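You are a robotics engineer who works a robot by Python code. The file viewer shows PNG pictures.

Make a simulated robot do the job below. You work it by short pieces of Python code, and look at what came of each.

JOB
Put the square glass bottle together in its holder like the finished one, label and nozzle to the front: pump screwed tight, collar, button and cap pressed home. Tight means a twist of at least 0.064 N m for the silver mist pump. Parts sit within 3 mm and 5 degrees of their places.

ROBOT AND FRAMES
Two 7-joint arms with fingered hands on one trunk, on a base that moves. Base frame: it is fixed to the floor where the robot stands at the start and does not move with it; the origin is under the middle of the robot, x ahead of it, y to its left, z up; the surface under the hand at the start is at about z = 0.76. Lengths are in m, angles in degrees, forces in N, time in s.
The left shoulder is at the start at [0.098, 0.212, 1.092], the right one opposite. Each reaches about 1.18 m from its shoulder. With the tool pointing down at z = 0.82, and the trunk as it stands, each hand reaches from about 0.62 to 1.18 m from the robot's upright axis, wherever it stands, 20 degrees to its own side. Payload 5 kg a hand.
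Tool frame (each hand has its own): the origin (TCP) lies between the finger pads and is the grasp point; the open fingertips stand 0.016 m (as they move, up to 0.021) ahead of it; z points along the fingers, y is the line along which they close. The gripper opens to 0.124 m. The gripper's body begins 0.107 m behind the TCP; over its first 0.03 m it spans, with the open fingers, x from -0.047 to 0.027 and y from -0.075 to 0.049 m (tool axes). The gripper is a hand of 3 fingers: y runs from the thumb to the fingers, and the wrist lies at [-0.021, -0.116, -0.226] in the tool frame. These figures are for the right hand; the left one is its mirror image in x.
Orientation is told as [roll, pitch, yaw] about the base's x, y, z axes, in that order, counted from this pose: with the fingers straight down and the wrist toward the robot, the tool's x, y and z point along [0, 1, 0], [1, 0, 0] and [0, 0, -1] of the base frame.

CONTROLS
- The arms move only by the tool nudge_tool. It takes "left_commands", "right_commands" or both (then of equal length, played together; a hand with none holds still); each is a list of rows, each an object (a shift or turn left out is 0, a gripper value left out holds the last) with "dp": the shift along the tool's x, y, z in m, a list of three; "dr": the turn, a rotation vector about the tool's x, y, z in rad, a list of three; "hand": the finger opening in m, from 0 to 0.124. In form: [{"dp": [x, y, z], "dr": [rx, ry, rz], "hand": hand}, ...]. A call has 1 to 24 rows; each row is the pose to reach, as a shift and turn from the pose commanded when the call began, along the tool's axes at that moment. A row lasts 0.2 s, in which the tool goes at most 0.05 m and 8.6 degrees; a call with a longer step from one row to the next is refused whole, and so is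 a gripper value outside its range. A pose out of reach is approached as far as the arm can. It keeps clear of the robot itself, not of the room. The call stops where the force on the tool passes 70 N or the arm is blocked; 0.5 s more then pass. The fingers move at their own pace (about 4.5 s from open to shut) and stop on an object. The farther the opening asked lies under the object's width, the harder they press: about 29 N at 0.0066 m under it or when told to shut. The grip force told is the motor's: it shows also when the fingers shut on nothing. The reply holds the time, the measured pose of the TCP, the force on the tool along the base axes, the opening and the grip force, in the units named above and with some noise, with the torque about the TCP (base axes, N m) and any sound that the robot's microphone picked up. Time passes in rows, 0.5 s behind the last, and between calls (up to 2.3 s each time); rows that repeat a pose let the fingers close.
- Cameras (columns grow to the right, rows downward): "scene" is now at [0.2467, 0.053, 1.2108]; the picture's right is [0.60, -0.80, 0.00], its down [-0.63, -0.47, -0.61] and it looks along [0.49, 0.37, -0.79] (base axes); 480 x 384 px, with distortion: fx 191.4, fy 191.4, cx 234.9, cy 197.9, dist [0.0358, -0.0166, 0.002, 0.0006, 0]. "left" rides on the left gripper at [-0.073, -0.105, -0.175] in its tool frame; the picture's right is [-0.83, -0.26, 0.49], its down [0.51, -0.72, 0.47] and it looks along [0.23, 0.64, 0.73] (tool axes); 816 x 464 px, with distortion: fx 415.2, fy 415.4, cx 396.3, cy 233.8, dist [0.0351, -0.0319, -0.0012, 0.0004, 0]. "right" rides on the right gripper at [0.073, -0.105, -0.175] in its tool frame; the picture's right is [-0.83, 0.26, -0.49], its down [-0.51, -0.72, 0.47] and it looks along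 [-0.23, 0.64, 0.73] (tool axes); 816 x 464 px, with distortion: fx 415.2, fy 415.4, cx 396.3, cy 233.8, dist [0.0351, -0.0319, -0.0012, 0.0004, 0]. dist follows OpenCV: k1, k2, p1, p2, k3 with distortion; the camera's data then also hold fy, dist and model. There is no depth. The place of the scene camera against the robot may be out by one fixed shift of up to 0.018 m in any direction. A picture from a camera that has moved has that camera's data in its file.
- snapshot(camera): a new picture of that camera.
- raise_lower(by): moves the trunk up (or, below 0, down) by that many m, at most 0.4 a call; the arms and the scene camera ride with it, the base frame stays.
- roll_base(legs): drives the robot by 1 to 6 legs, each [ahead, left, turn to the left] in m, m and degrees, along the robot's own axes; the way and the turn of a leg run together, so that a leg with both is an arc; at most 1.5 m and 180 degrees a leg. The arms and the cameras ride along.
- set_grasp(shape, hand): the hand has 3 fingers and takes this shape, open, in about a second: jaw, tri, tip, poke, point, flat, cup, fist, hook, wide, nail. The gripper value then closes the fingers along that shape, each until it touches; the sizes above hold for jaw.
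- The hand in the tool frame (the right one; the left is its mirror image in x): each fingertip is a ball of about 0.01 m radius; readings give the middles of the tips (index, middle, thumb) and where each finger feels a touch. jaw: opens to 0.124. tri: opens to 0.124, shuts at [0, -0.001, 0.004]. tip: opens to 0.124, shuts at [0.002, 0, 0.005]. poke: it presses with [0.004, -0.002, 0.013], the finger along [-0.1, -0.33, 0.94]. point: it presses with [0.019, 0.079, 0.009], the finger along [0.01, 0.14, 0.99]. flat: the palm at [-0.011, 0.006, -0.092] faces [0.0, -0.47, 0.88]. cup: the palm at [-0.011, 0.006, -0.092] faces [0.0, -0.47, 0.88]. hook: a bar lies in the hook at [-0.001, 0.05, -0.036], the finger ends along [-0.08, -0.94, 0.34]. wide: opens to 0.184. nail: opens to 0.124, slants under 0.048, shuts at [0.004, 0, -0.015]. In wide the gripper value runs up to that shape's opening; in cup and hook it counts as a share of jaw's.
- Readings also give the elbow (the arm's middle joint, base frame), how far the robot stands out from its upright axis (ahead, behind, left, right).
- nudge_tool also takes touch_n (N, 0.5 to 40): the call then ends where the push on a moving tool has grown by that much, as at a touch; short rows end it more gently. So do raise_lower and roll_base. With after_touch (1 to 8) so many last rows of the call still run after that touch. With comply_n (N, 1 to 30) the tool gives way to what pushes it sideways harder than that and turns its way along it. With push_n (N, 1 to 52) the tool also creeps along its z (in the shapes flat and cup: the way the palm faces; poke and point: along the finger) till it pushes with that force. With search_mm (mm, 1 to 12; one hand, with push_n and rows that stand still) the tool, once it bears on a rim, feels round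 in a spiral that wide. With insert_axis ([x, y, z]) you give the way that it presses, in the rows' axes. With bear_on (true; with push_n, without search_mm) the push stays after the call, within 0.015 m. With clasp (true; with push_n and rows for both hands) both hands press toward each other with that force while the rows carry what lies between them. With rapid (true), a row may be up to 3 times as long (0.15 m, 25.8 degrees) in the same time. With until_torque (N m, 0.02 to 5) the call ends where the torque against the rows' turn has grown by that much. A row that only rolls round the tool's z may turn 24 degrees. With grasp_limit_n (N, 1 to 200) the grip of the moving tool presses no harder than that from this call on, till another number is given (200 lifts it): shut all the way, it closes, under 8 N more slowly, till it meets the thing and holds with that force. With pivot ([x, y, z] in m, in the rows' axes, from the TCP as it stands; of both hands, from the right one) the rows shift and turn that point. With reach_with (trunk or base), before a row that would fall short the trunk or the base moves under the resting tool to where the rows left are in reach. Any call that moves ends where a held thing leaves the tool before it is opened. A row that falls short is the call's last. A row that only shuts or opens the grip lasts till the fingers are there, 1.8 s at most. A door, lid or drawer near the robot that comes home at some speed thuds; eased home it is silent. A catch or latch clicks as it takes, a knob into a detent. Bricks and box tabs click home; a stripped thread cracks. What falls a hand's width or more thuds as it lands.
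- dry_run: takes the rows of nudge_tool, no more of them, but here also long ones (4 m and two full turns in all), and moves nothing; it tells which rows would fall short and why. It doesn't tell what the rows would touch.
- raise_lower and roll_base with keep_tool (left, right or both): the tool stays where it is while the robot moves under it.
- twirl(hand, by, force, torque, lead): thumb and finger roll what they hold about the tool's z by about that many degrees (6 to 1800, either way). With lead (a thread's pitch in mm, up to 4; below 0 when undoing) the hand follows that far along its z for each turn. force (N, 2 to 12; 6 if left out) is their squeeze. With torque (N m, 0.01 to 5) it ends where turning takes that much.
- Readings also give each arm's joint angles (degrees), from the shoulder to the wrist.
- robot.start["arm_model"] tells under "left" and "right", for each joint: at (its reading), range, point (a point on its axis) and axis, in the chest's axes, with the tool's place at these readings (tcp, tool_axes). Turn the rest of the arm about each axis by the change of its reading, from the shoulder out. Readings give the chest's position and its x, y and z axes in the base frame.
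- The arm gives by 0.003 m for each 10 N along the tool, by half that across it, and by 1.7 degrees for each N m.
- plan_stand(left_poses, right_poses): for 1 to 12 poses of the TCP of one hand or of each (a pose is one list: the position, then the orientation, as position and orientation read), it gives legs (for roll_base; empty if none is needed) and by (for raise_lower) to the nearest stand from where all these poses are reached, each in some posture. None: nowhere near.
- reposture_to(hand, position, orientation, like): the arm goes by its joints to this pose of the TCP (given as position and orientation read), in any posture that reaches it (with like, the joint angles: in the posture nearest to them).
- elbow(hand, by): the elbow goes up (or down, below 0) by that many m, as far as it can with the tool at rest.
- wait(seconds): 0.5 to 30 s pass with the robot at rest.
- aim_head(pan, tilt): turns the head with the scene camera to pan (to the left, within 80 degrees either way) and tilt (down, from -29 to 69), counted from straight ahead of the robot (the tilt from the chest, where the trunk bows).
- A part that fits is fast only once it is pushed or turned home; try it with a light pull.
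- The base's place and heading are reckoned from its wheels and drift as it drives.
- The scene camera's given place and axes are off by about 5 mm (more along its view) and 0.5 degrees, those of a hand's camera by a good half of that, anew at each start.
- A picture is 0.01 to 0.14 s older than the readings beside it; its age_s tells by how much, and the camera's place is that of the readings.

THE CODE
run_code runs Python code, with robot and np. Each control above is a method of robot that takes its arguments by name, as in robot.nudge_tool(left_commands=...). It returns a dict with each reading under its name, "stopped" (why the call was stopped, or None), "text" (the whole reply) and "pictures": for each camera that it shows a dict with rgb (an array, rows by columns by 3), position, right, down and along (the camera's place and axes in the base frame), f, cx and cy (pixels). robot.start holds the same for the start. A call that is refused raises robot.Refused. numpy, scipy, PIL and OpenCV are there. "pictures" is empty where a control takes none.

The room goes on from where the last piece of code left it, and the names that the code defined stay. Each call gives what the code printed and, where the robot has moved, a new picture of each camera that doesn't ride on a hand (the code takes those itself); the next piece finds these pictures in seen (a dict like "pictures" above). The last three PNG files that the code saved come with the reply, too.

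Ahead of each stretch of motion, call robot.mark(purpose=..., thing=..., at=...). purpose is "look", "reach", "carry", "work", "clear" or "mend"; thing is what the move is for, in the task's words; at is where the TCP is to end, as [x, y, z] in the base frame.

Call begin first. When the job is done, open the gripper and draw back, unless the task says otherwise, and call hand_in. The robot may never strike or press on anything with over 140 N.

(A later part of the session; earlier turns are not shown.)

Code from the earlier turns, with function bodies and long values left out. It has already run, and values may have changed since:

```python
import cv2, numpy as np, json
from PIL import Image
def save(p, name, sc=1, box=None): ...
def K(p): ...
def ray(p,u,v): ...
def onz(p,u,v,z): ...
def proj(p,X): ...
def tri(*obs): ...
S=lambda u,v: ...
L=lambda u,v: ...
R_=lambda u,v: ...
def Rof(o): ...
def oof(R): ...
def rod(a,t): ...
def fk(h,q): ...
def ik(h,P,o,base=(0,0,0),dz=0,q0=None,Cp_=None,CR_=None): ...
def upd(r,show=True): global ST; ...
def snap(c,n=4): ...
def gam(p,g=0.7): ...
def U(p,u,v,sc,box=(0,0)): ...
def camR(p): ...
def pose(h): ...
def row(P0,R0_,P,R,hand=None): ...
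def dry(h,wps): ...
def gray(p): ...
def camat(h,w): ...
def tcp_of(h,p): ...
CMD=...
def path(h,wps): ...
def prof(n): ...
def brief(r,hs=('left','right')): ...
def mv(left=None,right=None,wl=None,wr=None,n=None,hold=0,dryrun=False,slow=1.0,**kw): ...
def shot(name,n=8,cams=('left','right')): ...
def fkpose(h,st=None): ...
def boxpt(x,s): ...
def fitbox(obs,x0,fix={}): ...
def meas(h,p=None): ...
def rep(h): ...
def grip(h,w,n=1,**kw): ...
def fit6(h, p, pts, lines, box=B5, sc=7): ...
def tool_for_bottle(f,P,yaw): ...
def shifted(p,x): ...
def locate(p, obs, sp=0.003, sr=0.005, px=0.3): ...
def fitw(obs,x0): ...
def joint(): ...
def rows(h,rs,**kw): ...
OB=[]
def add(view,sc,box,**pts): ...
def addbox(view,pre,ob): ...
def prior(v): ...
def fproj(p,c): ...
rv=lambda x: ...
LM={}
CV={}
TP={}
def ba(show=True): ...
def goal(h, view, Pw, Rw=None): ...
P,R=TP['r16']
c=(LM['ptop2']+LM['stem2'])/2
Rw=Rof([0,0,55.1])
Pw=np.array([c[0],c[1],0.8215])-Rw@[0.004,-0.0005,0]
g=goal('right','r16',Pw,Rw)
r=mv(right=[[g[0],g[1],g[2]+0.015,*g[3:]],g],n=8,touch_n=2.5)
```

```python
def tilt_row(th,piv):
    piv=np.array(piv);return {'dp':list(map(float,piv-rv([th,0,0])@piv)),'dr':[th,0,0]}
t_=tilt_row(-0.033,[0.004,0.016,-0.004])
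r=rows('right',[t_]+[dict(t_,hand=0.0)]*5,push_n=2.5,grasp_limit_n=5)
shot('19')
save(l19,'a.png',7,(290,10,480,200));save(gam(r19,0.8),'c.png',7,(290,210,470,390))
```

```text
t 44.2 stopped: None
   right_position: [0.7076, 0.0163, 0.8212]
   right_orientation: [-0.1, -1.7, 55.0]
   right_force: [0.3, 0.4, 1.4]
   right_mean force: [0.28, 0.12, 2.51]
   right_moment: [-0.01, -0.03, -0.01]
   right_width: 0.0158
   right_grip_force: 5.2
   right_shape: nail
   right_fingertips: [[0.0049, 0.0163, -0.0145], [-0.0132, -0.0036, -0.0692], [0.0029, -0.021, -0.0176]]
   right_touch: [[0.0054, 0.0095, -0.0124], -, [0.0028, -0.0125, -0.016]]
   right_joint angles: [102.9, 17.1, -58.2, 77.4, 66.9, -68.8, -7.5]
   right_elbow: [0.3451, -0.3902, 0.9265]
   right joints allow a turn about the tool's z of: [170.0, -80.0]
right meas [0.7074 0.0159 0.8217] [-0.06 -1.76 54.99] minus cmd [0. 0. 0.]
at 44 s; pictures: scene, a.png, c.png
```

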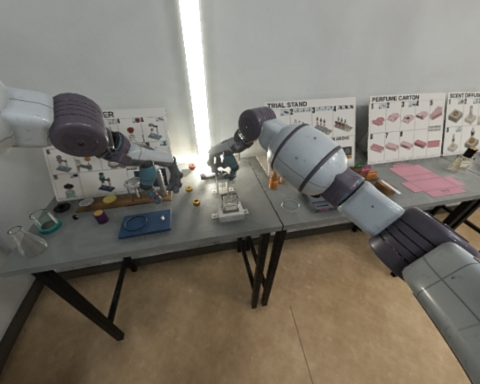

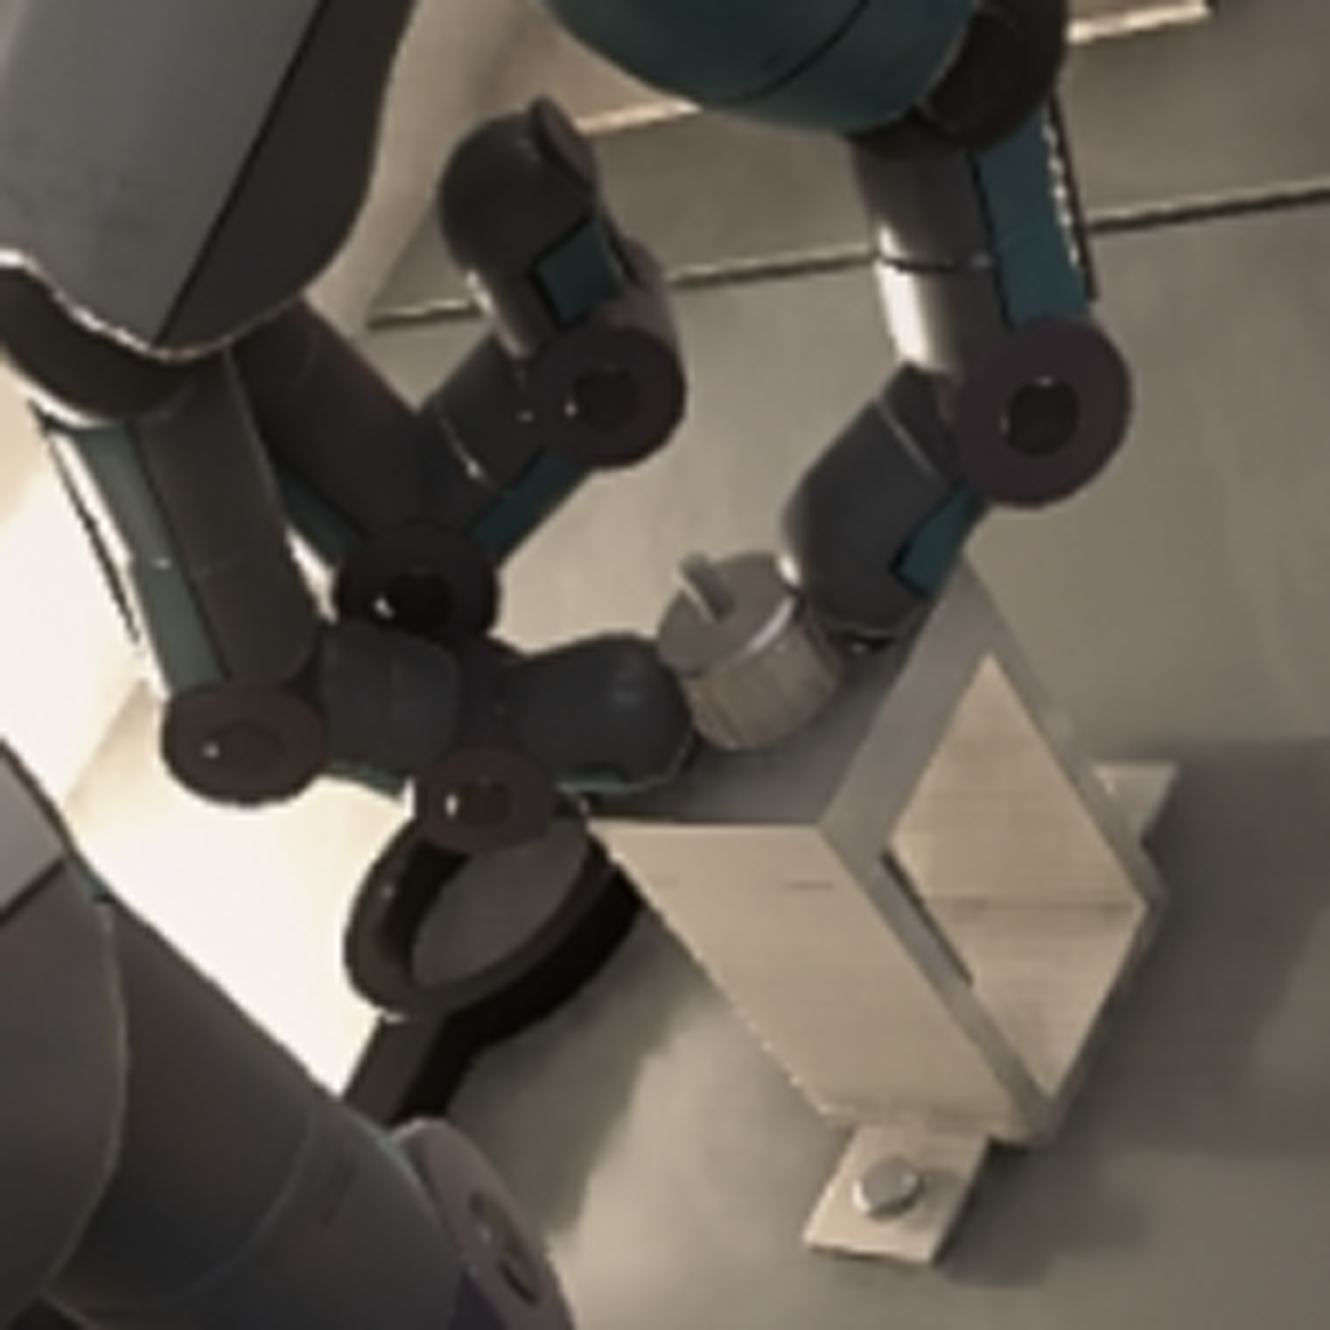

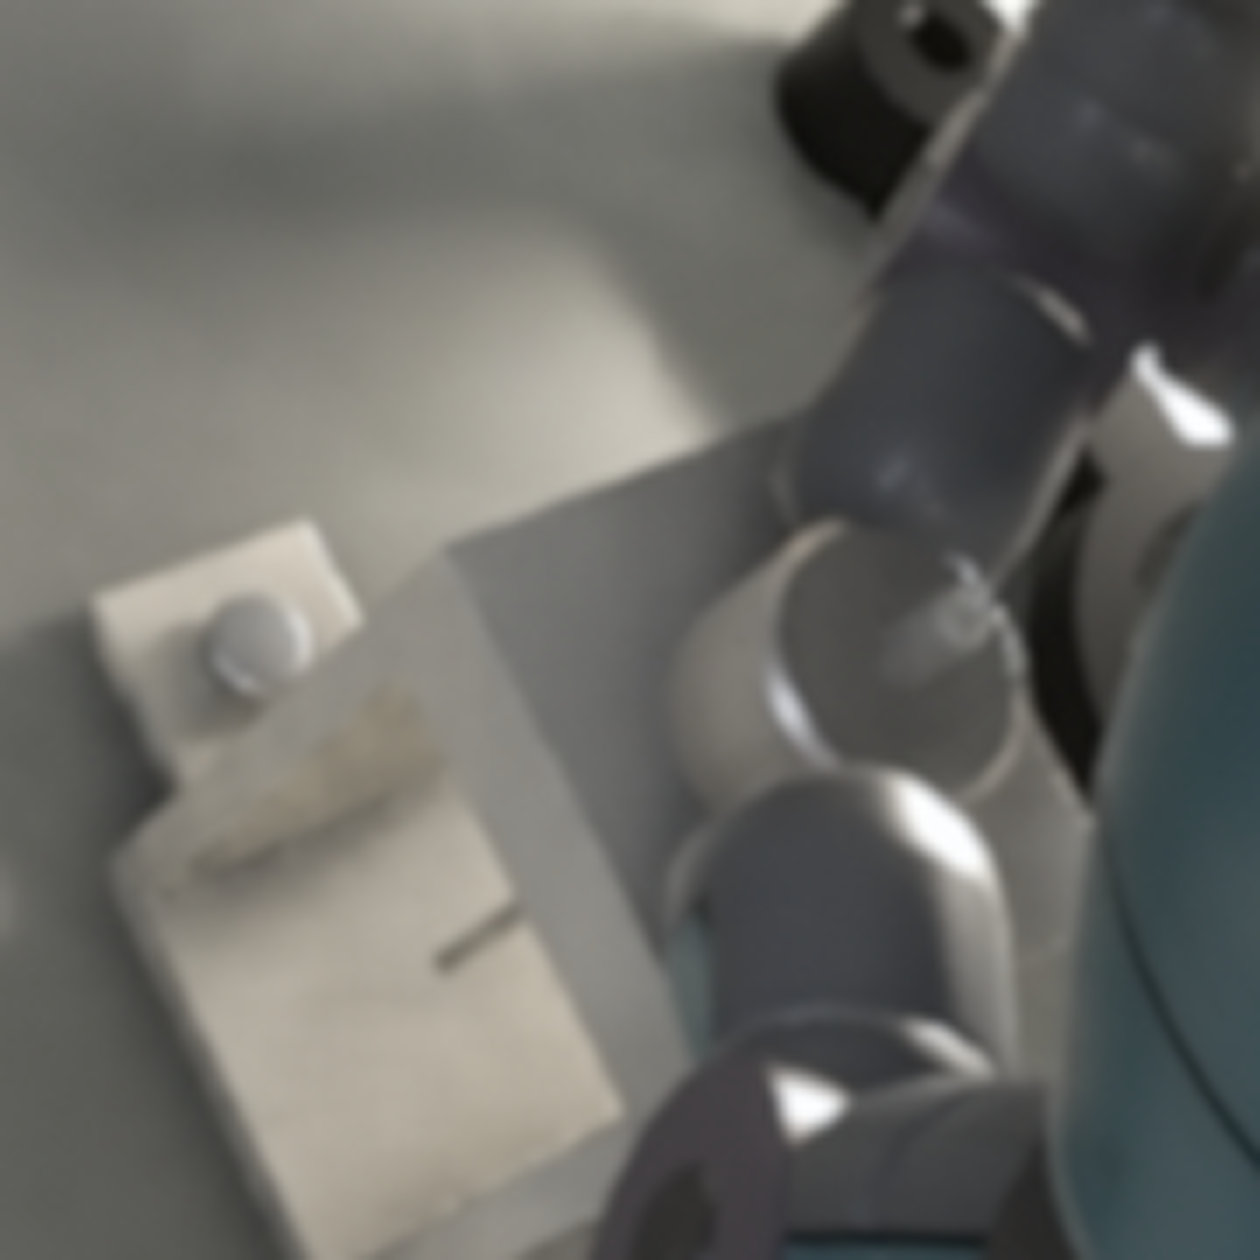

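```python
robot.mark(purpose='carry',thing='silver mist pump',at=[0.577,-0.024,0.838])
P=CMD['right'][0];o=oof(CMD['right'][1]);print(o)
r=mv(right=[P[0],P[1],P[2]+0.04,*o],n=7);rep('right')
shot('20')
save(l20,'a.png',7,(290,10,480,200));save(gam(r20,0.8),'c.png',7,(290,210,470,390))
```

```text
[ 0.2143 -1.7332 54.9937]
t 46.0 stopped: None
   right_position: [0.7081, 0.013, 0.8615]
   right_orientation: [-0.1, -1.7, 55.0]
   right_force: [-0.4, 0.0, -0.9]
   right_moment: [0.02, -0.02, 0.01]
   right_width: 0.016
   right_grip_force: 5.2
   right_shape: nail
   right_fingertips: [[0.0049, 0.0163, -0.0145], [-0.0132, -0.0036, -0.0692], [0.0029, -0.021, -0.0176]]
   right_touch: [[0.0055, 0.0091, -0.0161], -, [0.0036, -0.0121, -0.0164]]
   right_joint angles: [105.2, 17.0, -57.0, 77.9, 67.9, -71.5, -6.8]
   right_elbow: [0.3486, -0.3931, 0.9498]
   right joints allow a turn about the tool's z of: [170.0, -80.0]
right meas [0.7077 0.0133 0.8615] [-0.11 -1.81 55.03] minus cmd [ 0.0003 -0.0025 -0.0003]
at 46 s; pictures: scene, a.png, c.png
```

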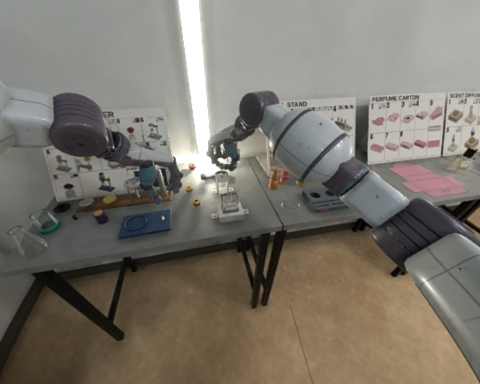

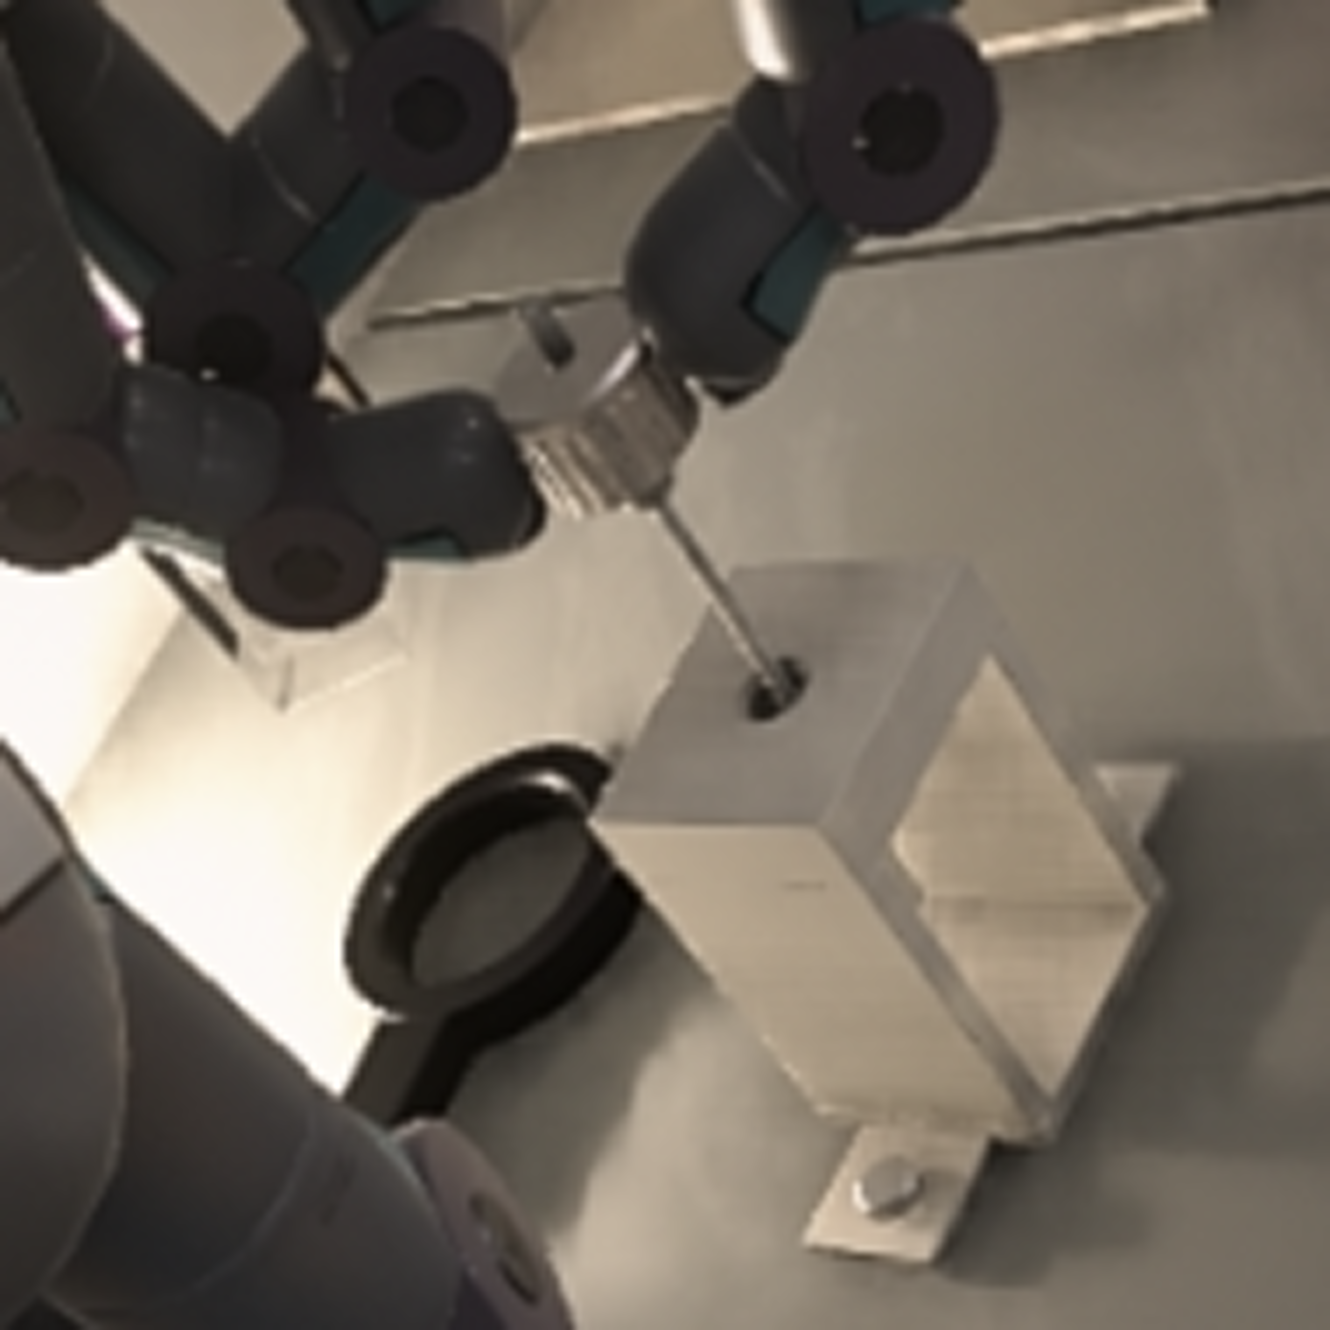

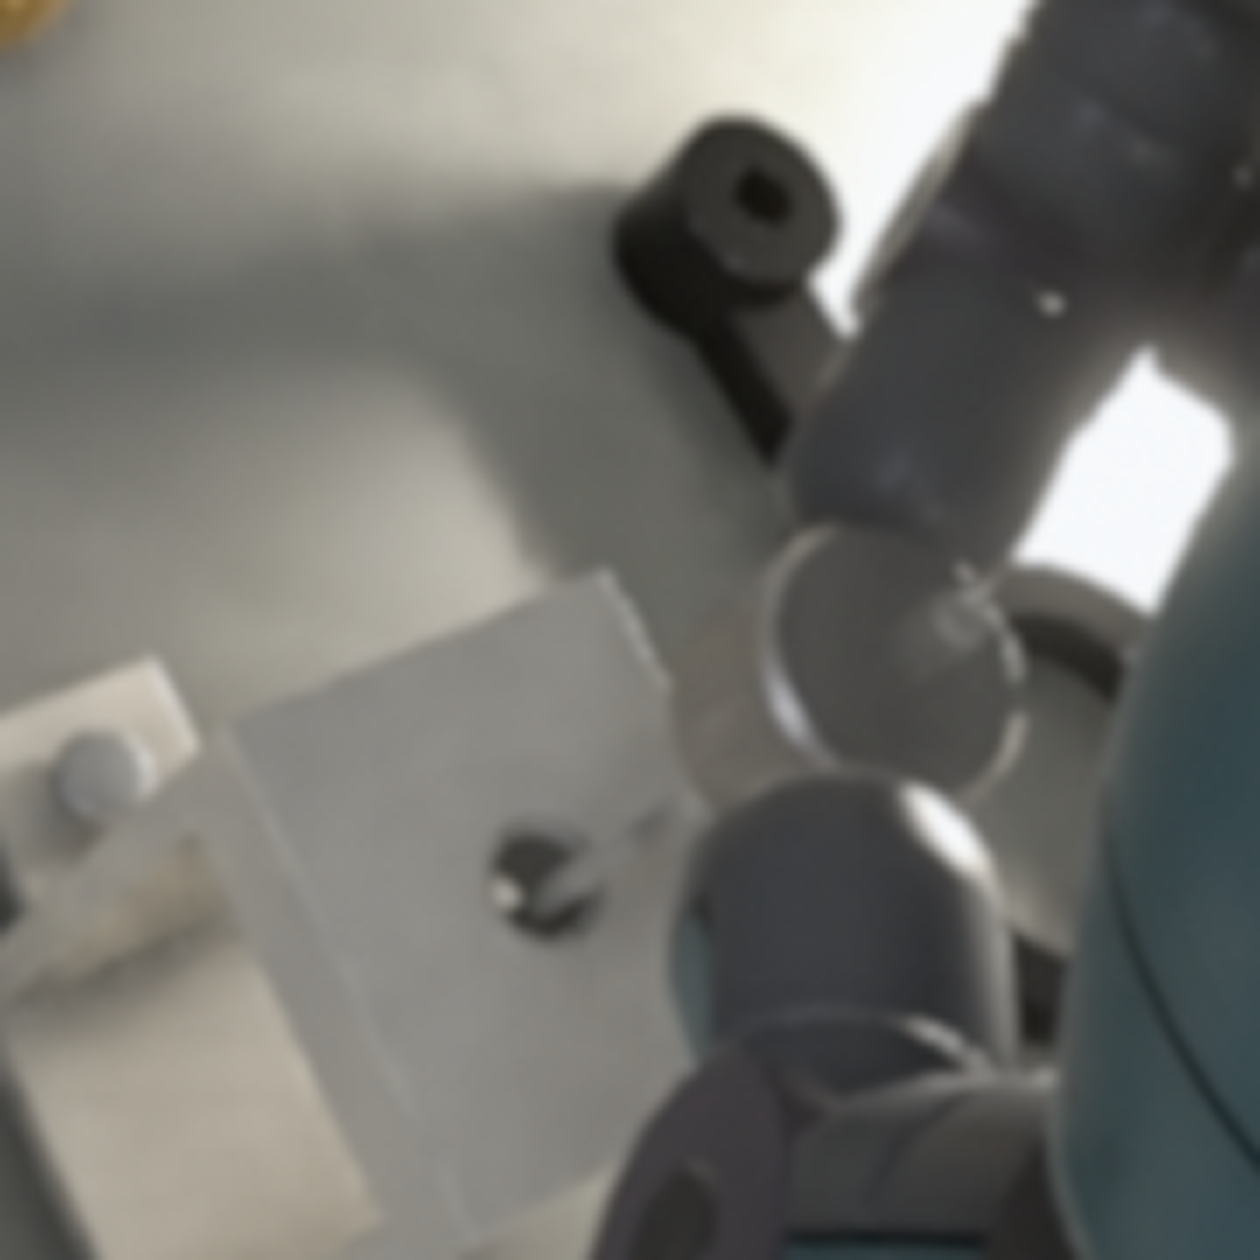

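```python
P=CMD['right'][0]
a=dict(right=[[P[0],P[1]+0.001,0.908,*o],[0.68,0.008,0.925,*o],[0.59,-0.02,0.922,*o],[0.5776,-0.0230,0.914,*o]])
r=mv(**a,dryrun=True);assert 'every row is in reach' in r['text']
r=mv(**a,n=13);rep('right')
shot('21')
save(gam(l21,0.85),'a.png',7,(460,0,650,190));save(gam(r21,0.8),'c.png',6,(240,260,470,464))
```

```text
6 rows every row is in reach
right fingertips at the last pose, as now bent (base frame): [[0.582, -0.008, 0.929], [0.585, -0.036, 0.982], [0.563, -0.04, 0.93]]
t 49.0 stopped: None
   right_position: [0.578, -0.0224, 0.9147]
   right_orientation: [-0.1, -1.7, 55.0]
   right_force: [-0.8, 1.7, -0.3]
   right_moment: [0.01, -0.01, -0.03]
   right_width: 0.016
   right_grip_force: 4.9
   right_shape: nail
   right_fingertips: [[0.0049, 0.0163, -0.0145], [-0.0132, -0.0036, -0.0692], [0.0047, -0.0205, -0.0176]]
   right_touch: [[0.0054, 0.0085, -0.0157], -, [0.0037, -0.0125, -0.0173]]
   right_joint angles: [103.4, 27.9, -54.9, 103.4, 69.0, -78.6, 7.8]
   right_elbow: [0.3159, -0.4759, 0.9469]
   right joints allow a turn about the tool's z of: [160.0, -170.0]
right meas [ 0.5769 -0.0226  0.9147] [-0.04 -1.72 54.98] minus cmd [-0.0007  0.0004  0.0007]
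at 49 s; pictures: scene, a.png, c.png
```

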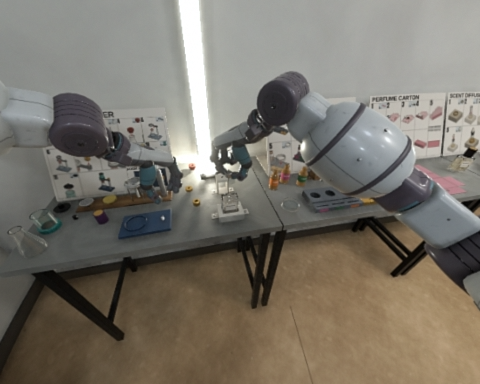

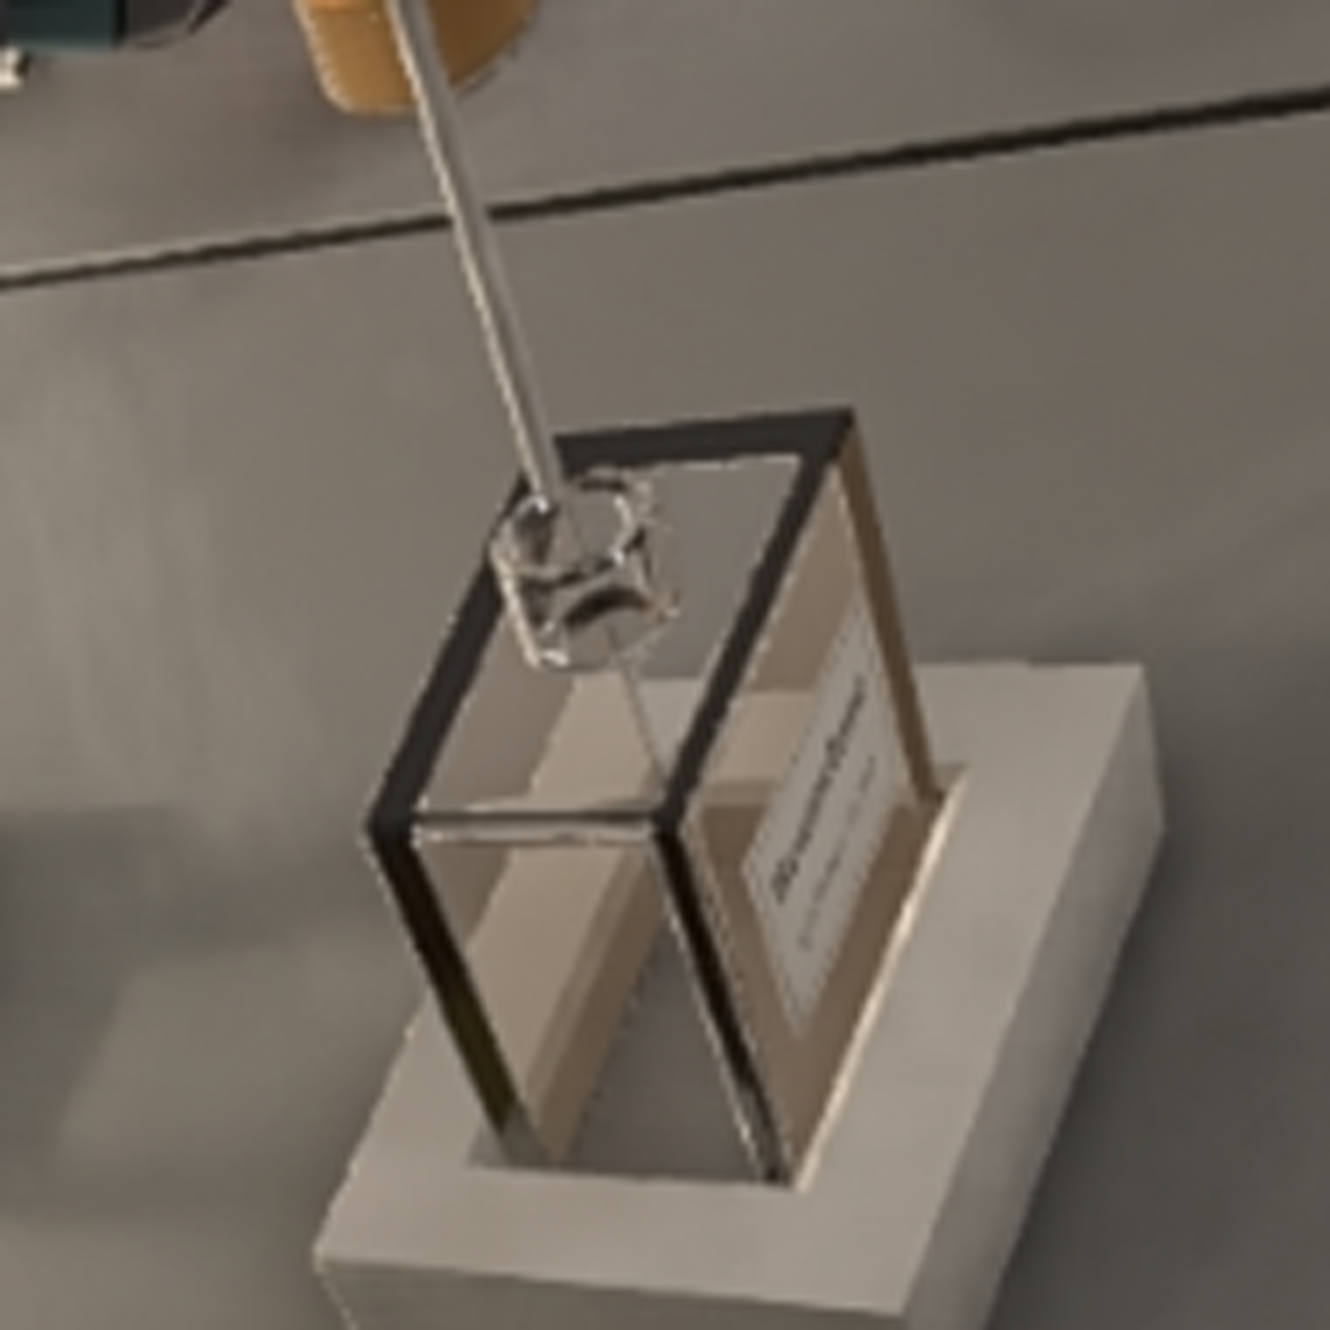

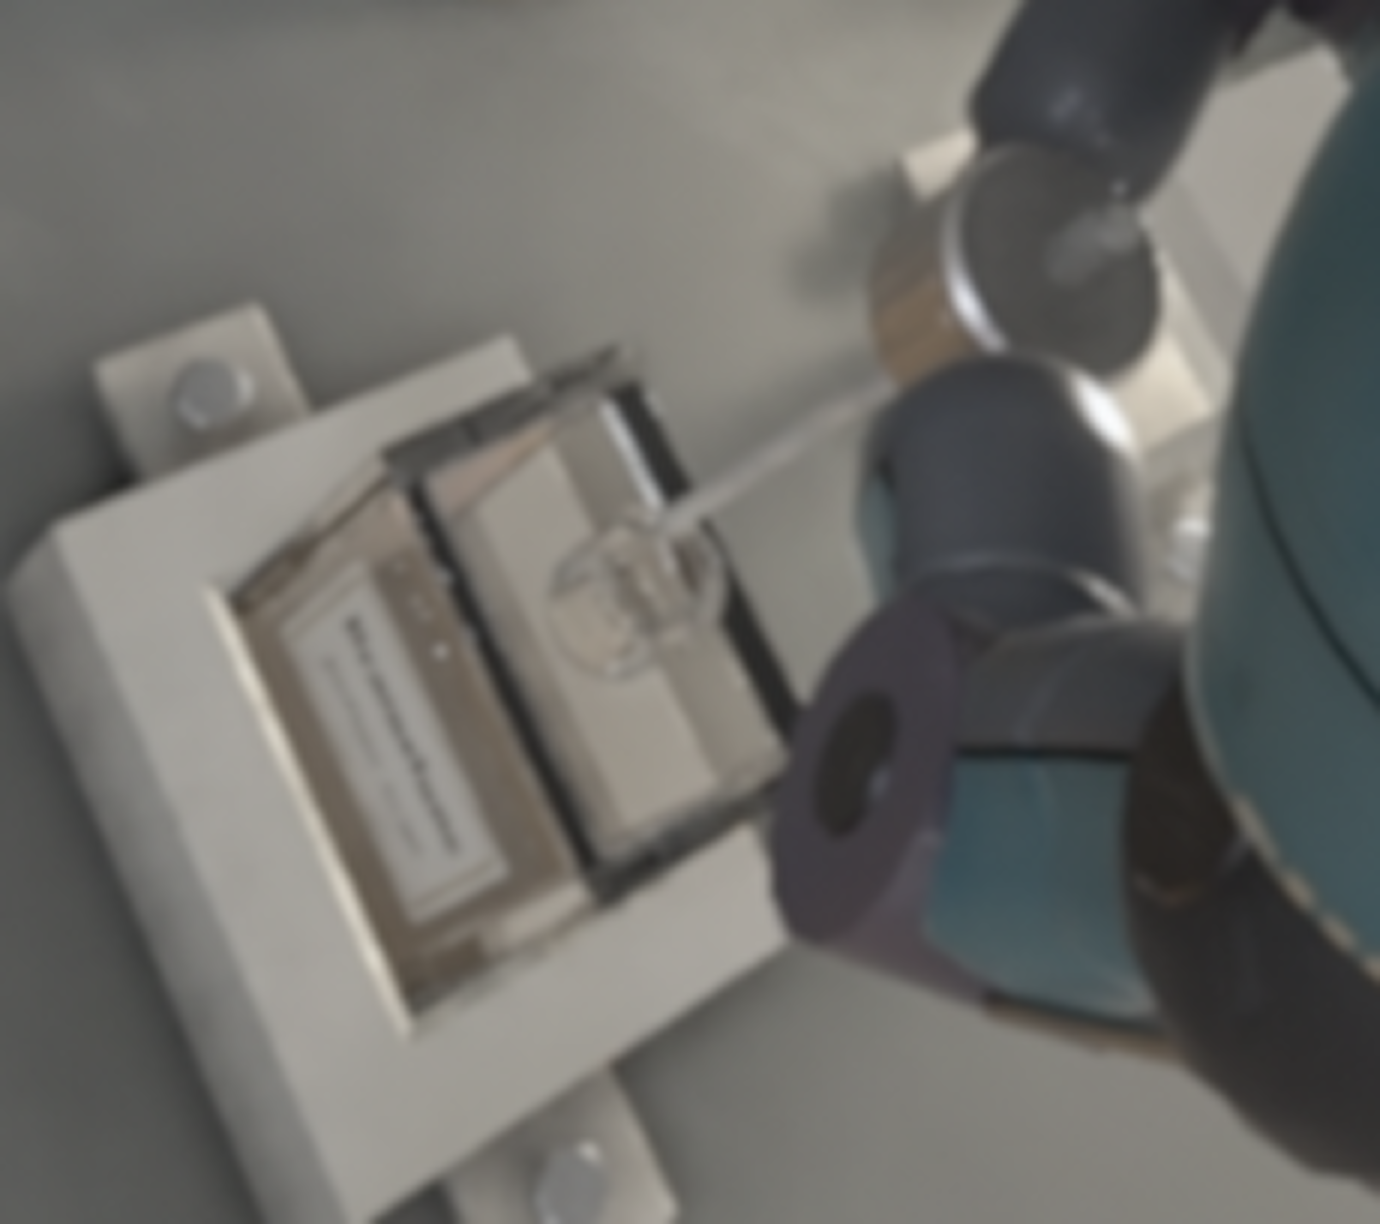

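```python
LB=(460,0);RB=(240,260)
add('l21',7,LB,bNRt=(854,405),bFLt=(364,824),bNLt=(682,828),hNRt=(1144,662),hNRb=(1168,826),hNLt=(907,1316),hFLt=(312,1256),neck=(571,527))
add('r21',6,RB,hL=(213,393),hFLt=(511,331),hNLt=(52,524),hNLb=(2,592),hR=(571,1183),bNLt=(378,446),bFLt=(623,338),bNRt=(603,906),neck=(657,577))
ba(True);print('neck',LM['neck'],(LM['bNRt']+LM['bFLt'])/2)
def line2(a,b):
    N=[];c=[]
    for o1,o2 in (a,b):
        o,d1=ray(*o1);_,d2=ray(*o2);n=np.cross(d1,d2);n/=np.linalg.norm(n);N.append(n);c.append(n@o)
    N=np.array(N);c=np.array(c)
    return lambda z:np.r_[np.linalg.solve(N[:,:2],c-N[:,2]*z),z]
f=line2((U(CV['l21'],403,2,7,LB),U(CV['l21'],548,490,7,LB)),(U(CV['r21'],1054,267,6,RB),U(CV['r21'],680,518,6,RB)))
print(f(0.86),f(0.935),np.degrees((f(0.935)-f(0.86))/0.075))
def draw(p,cam,name,sc,box,pts=(),g=0.8):
    im=cv2.resize(gam(p,g)[box[1]:box[3],box[0]:box[2]].astype(np.uint8),None,fx=sc,fy=sc,interpolation=cv2.INTER_CUBIC)
    for X,col in pts:
        for u in (proj(cam,X)+.5-box[:2])*sc-.5: cv2.circle(im,tuple(int(round(t)) for t in u),2,col,-1)
    Image.fromarray(im).save(name)
def circ(c,r,n=24): a=np.linspace(0,2*np.pi,n,endpoint=False);return np.array(c)+r*np.c_[np.cos(a),np.sin(a),0*a]
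NK=(LM['bNRt']+LM['bFLt'])/2
ov=[(circ([*NK[:2],0.853],0.0075),(255,0,0)),(circ(NK,0.0075),(0,255,0)),([f(z) for z in np.arange(0.86,0.95,0.01)],(0,0,255))]
draw(l21,CV['l21'],'a.png',10,(500,30,600,130),ov);draw(r21,CV['r21'],'c.png',9,(300,270,450,400),ov)
```

```text
l11 [-0.3 -0.   0.2] [-0.01  0.    0.09] err 0.36 []
l12 [ 0.2  0.  -0. ] [ 0.03 -0.03  0.01] err 0.24 []
l13 [ 0.1  0.1 -0. ] [-0.03  0.   -0.02] err 0.29 []
l17 [0.1 0.  0.1] [ 0.02 -0.01 -0.01] err 0.22 []
l21 [0.3 0.  0.2] [-0.02 -0.03 -0.04] err 0.38 []
l3 [-0.6 -0.3  0.2] [-0.03  0.04 -0.03] err 0.33 []
l4 [ 0.1 -0.1 -0.1] [ 0.03 -0.01  0.  ] err 0.17 []
l5 [ 0.1  0.4 -0.2] [-0.02  0.01  0.01] err 0.22 []
l8 [ 0.2 -0.3 -0.1] [-0.01 -0.01  0.01] err 0.14 []
l9 [ 0.2  0.1 -0.4] [ 0.02 -0.01  0.02] err 0.3 []
r12 [-0.1  0.1  0.2] [-0.01  0.03 -0.03] err 0.41 [('peg', 1.2)]
r13 [ 0.2 -0.2 -0.4] [ 0.07 -0.    0.02] err 0.27 []
r14 [-0.4 -0.  -0.3] [-0.08 -0.03 -0.08] err 0.39 []
r16 [0.2 0.3 0.1] [-0.02 -0.1   0.04] err 0.29 []
r21 [-0.4 -0.1 -0.1] [0.07 0.02 0.01] err 0.37 []
r3 [ 0.1 -0.6 -0.7] [0.03 0.07 0.01] err 0.74 [('sFRt', 6.8), ('nut', 1.2)]
r4 [0.1 0.4 0.4] [ 0.04  0.02 -0.01] err 0.23 []
r8 [0.  0.  0.8] [-0.01 -0.    0.02] err 0.41 [('bNLt', 1.1), ('bFLt', 1.1)]
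HE left [-0.1  0.5  1.4] [-0.11  0.07 -0.12] sd [0.6 0.6 1.6] right [ 2.6 -1.7 -1.5] [-0.01  0.23  0.11] sd [0.9 0.7 1.6] pre [-0.286  -0.0529 -1.5977]
neck [ 0.5738 -0.0228  0.8522] [ 0.5736 -0.0227  0.8408]
[ 0.5722 -0.0195  0.86  ] [ 0.5719 -0.021   0.935 ] [-0.2048 -1.0854 57.2958]
at 49 s; pictures: a.png, c.png
```

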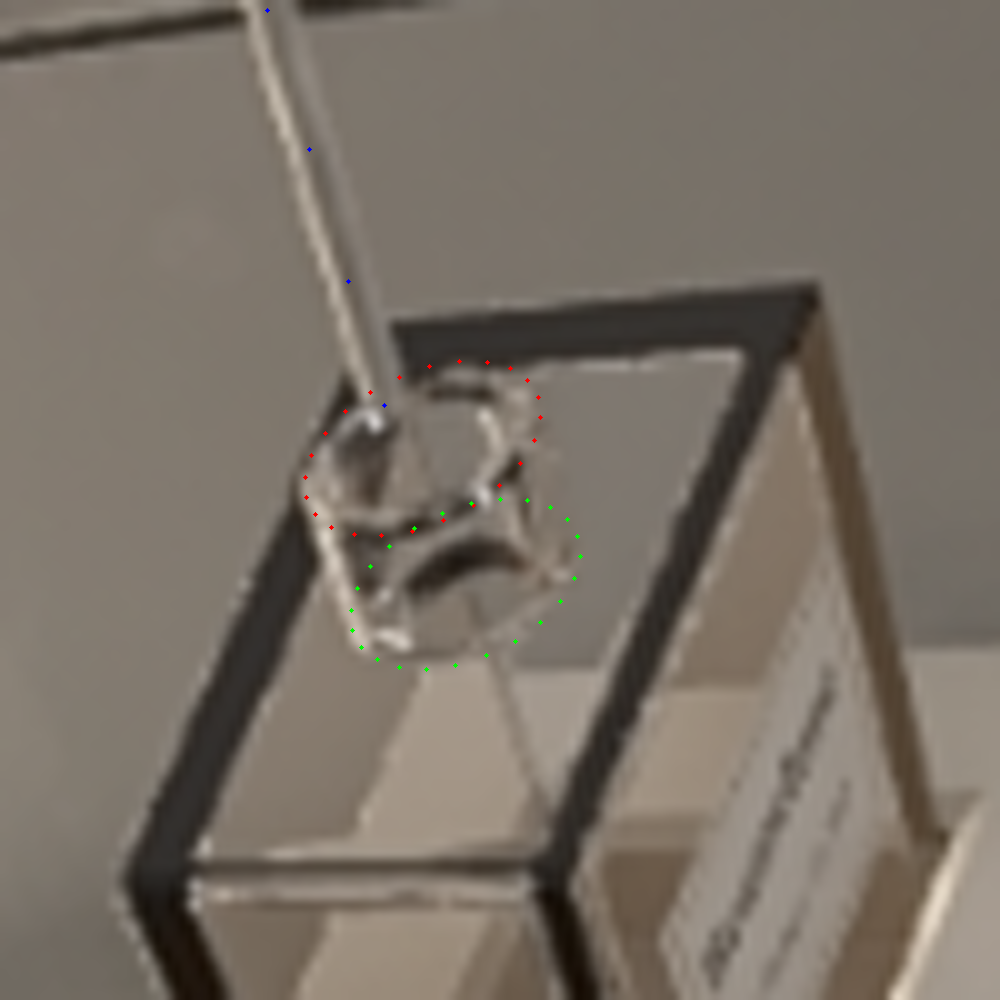

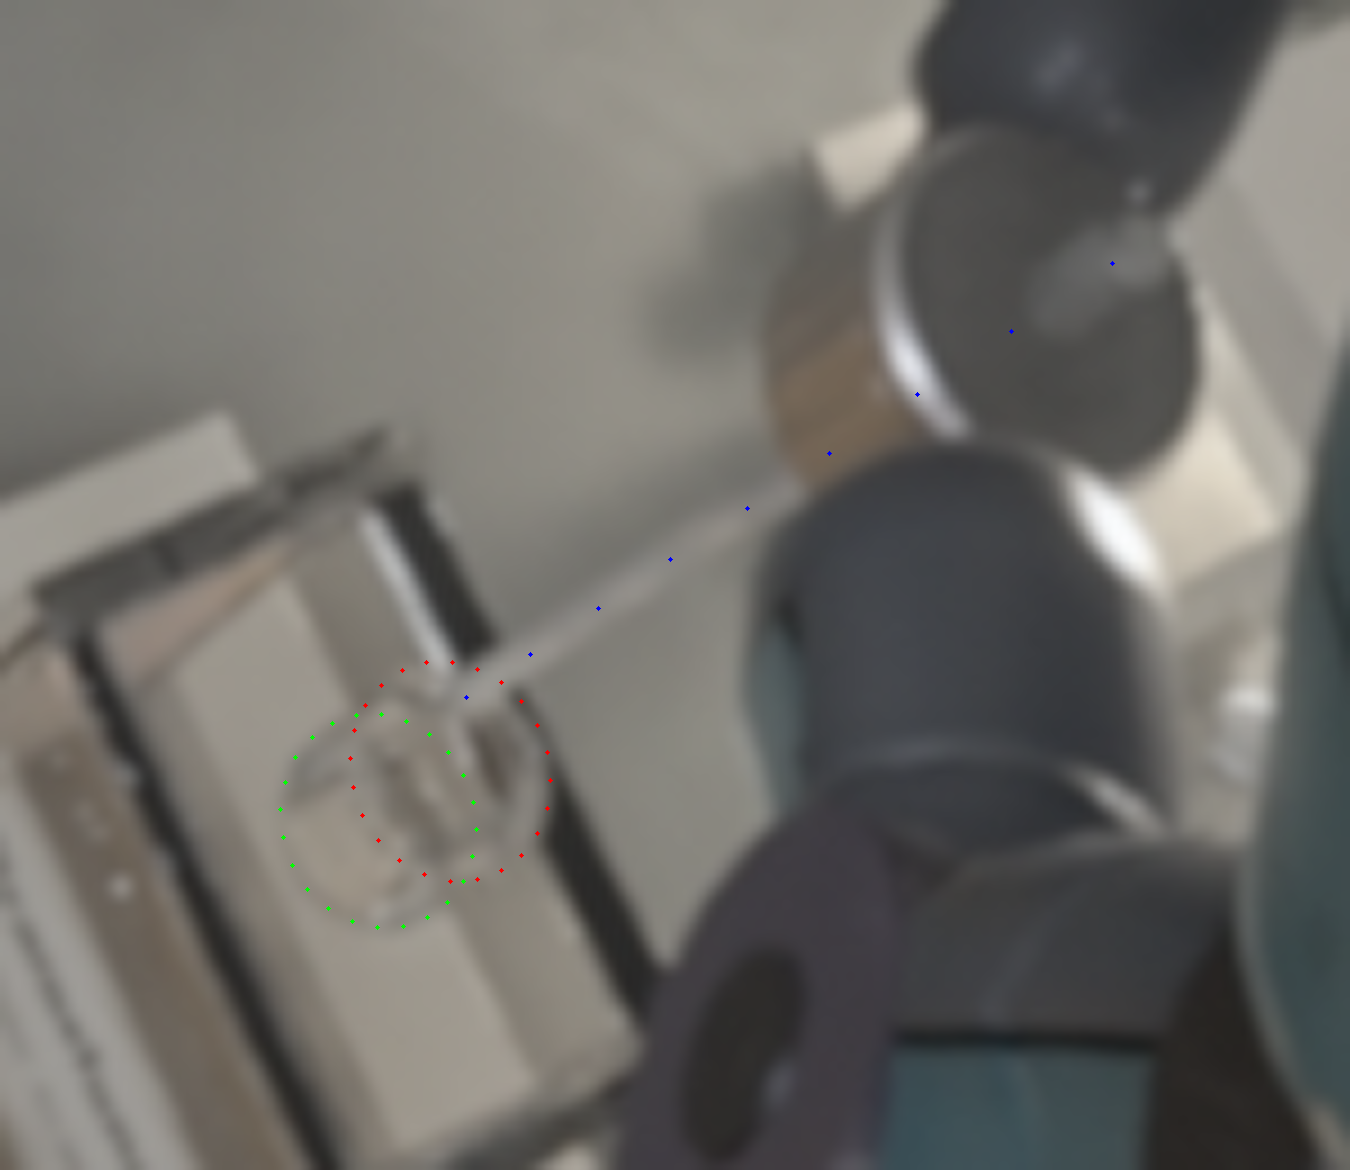

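```python
OB[:]=[o for o in OB if not (o[0]=='r3' and o[1]=='sFRt')]
def corr(h,piv,shift,rotdeg=(0,0,0)):
    P,R=CMD[h];Q=rv(np.radians(rotdeg));piv=np.array(piv)
    return [*(piv+Q@(P-piv)+np.array(shift)),*oof(Q@R)]
g=corr('right',f(0.935),[0.0018,-0.0018,-0.002],(-1.08,0.2,0));print(np.round(g,4))
g2=list(g);g2[2]-=0.052
# correction first, then the straight way down
fa,_=path('right',[g]);P1,R1=fa(1)
rs=[row(*CMD['right'],P1+[0,0,0.001],R1),row(*CMD['right'],P1,R1)]+[row(*CMD['right'],P1-[0,0,0.052*u],R1) for u in prof(7)[0]]
r=upd(robot.nudge_tool(right_commands=rs),False);brief(r,('right',));CMD['right']=(P1-[0,0,0.052],R1);rep('right')
shot('22')
save(gam(l22,0.85),'a.png',7,(460,0,650,190));save(gam(r22,0.8),'c.png',6,(240,240,470,464))
```

```text
[ 0.5793 -0.0252  0.912  -0.2414 -0.7338 55.0035]
t 51.3 stopped: None
   right_position: [0.579, -0.0245, 0.8584]
   right_orientation: [-0.4, -0.6, 55.0]
   right_force: [0.4, 0.7, 0.5]
   right_moment: [-0.02, 0.02, -0.01]
   right_width: 0.016
   right_grip_force: 5.1
   right_shape: nail
   right_fingertips: [[0.0049, 0.0163, -0.0145], [-0.0132, -0.0036, -0.0692], [0.0034, -0.0212, -0.0173]]
   right_touch: [[0.005, 0.0087, -0.0154], -, [0.0033, -0.012, -0.0174]]
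   right_joint angles: [99.6, 28.4, -56.6, 103.0, 66.0, -76.0, 6.1]
   right_elbow: [0.3023, -0.4758, 0.9183]
   right joints allow a turn about the tool's z of: [160.0, -170.0]
right meas [ 0.5791 -0.0249  0.86  ] [-0.36 -0.7  54.94] minus cmd [-0.0002  0.0002 -0.0001]
at 51 s; pictures: scene, a.png, c.png
```

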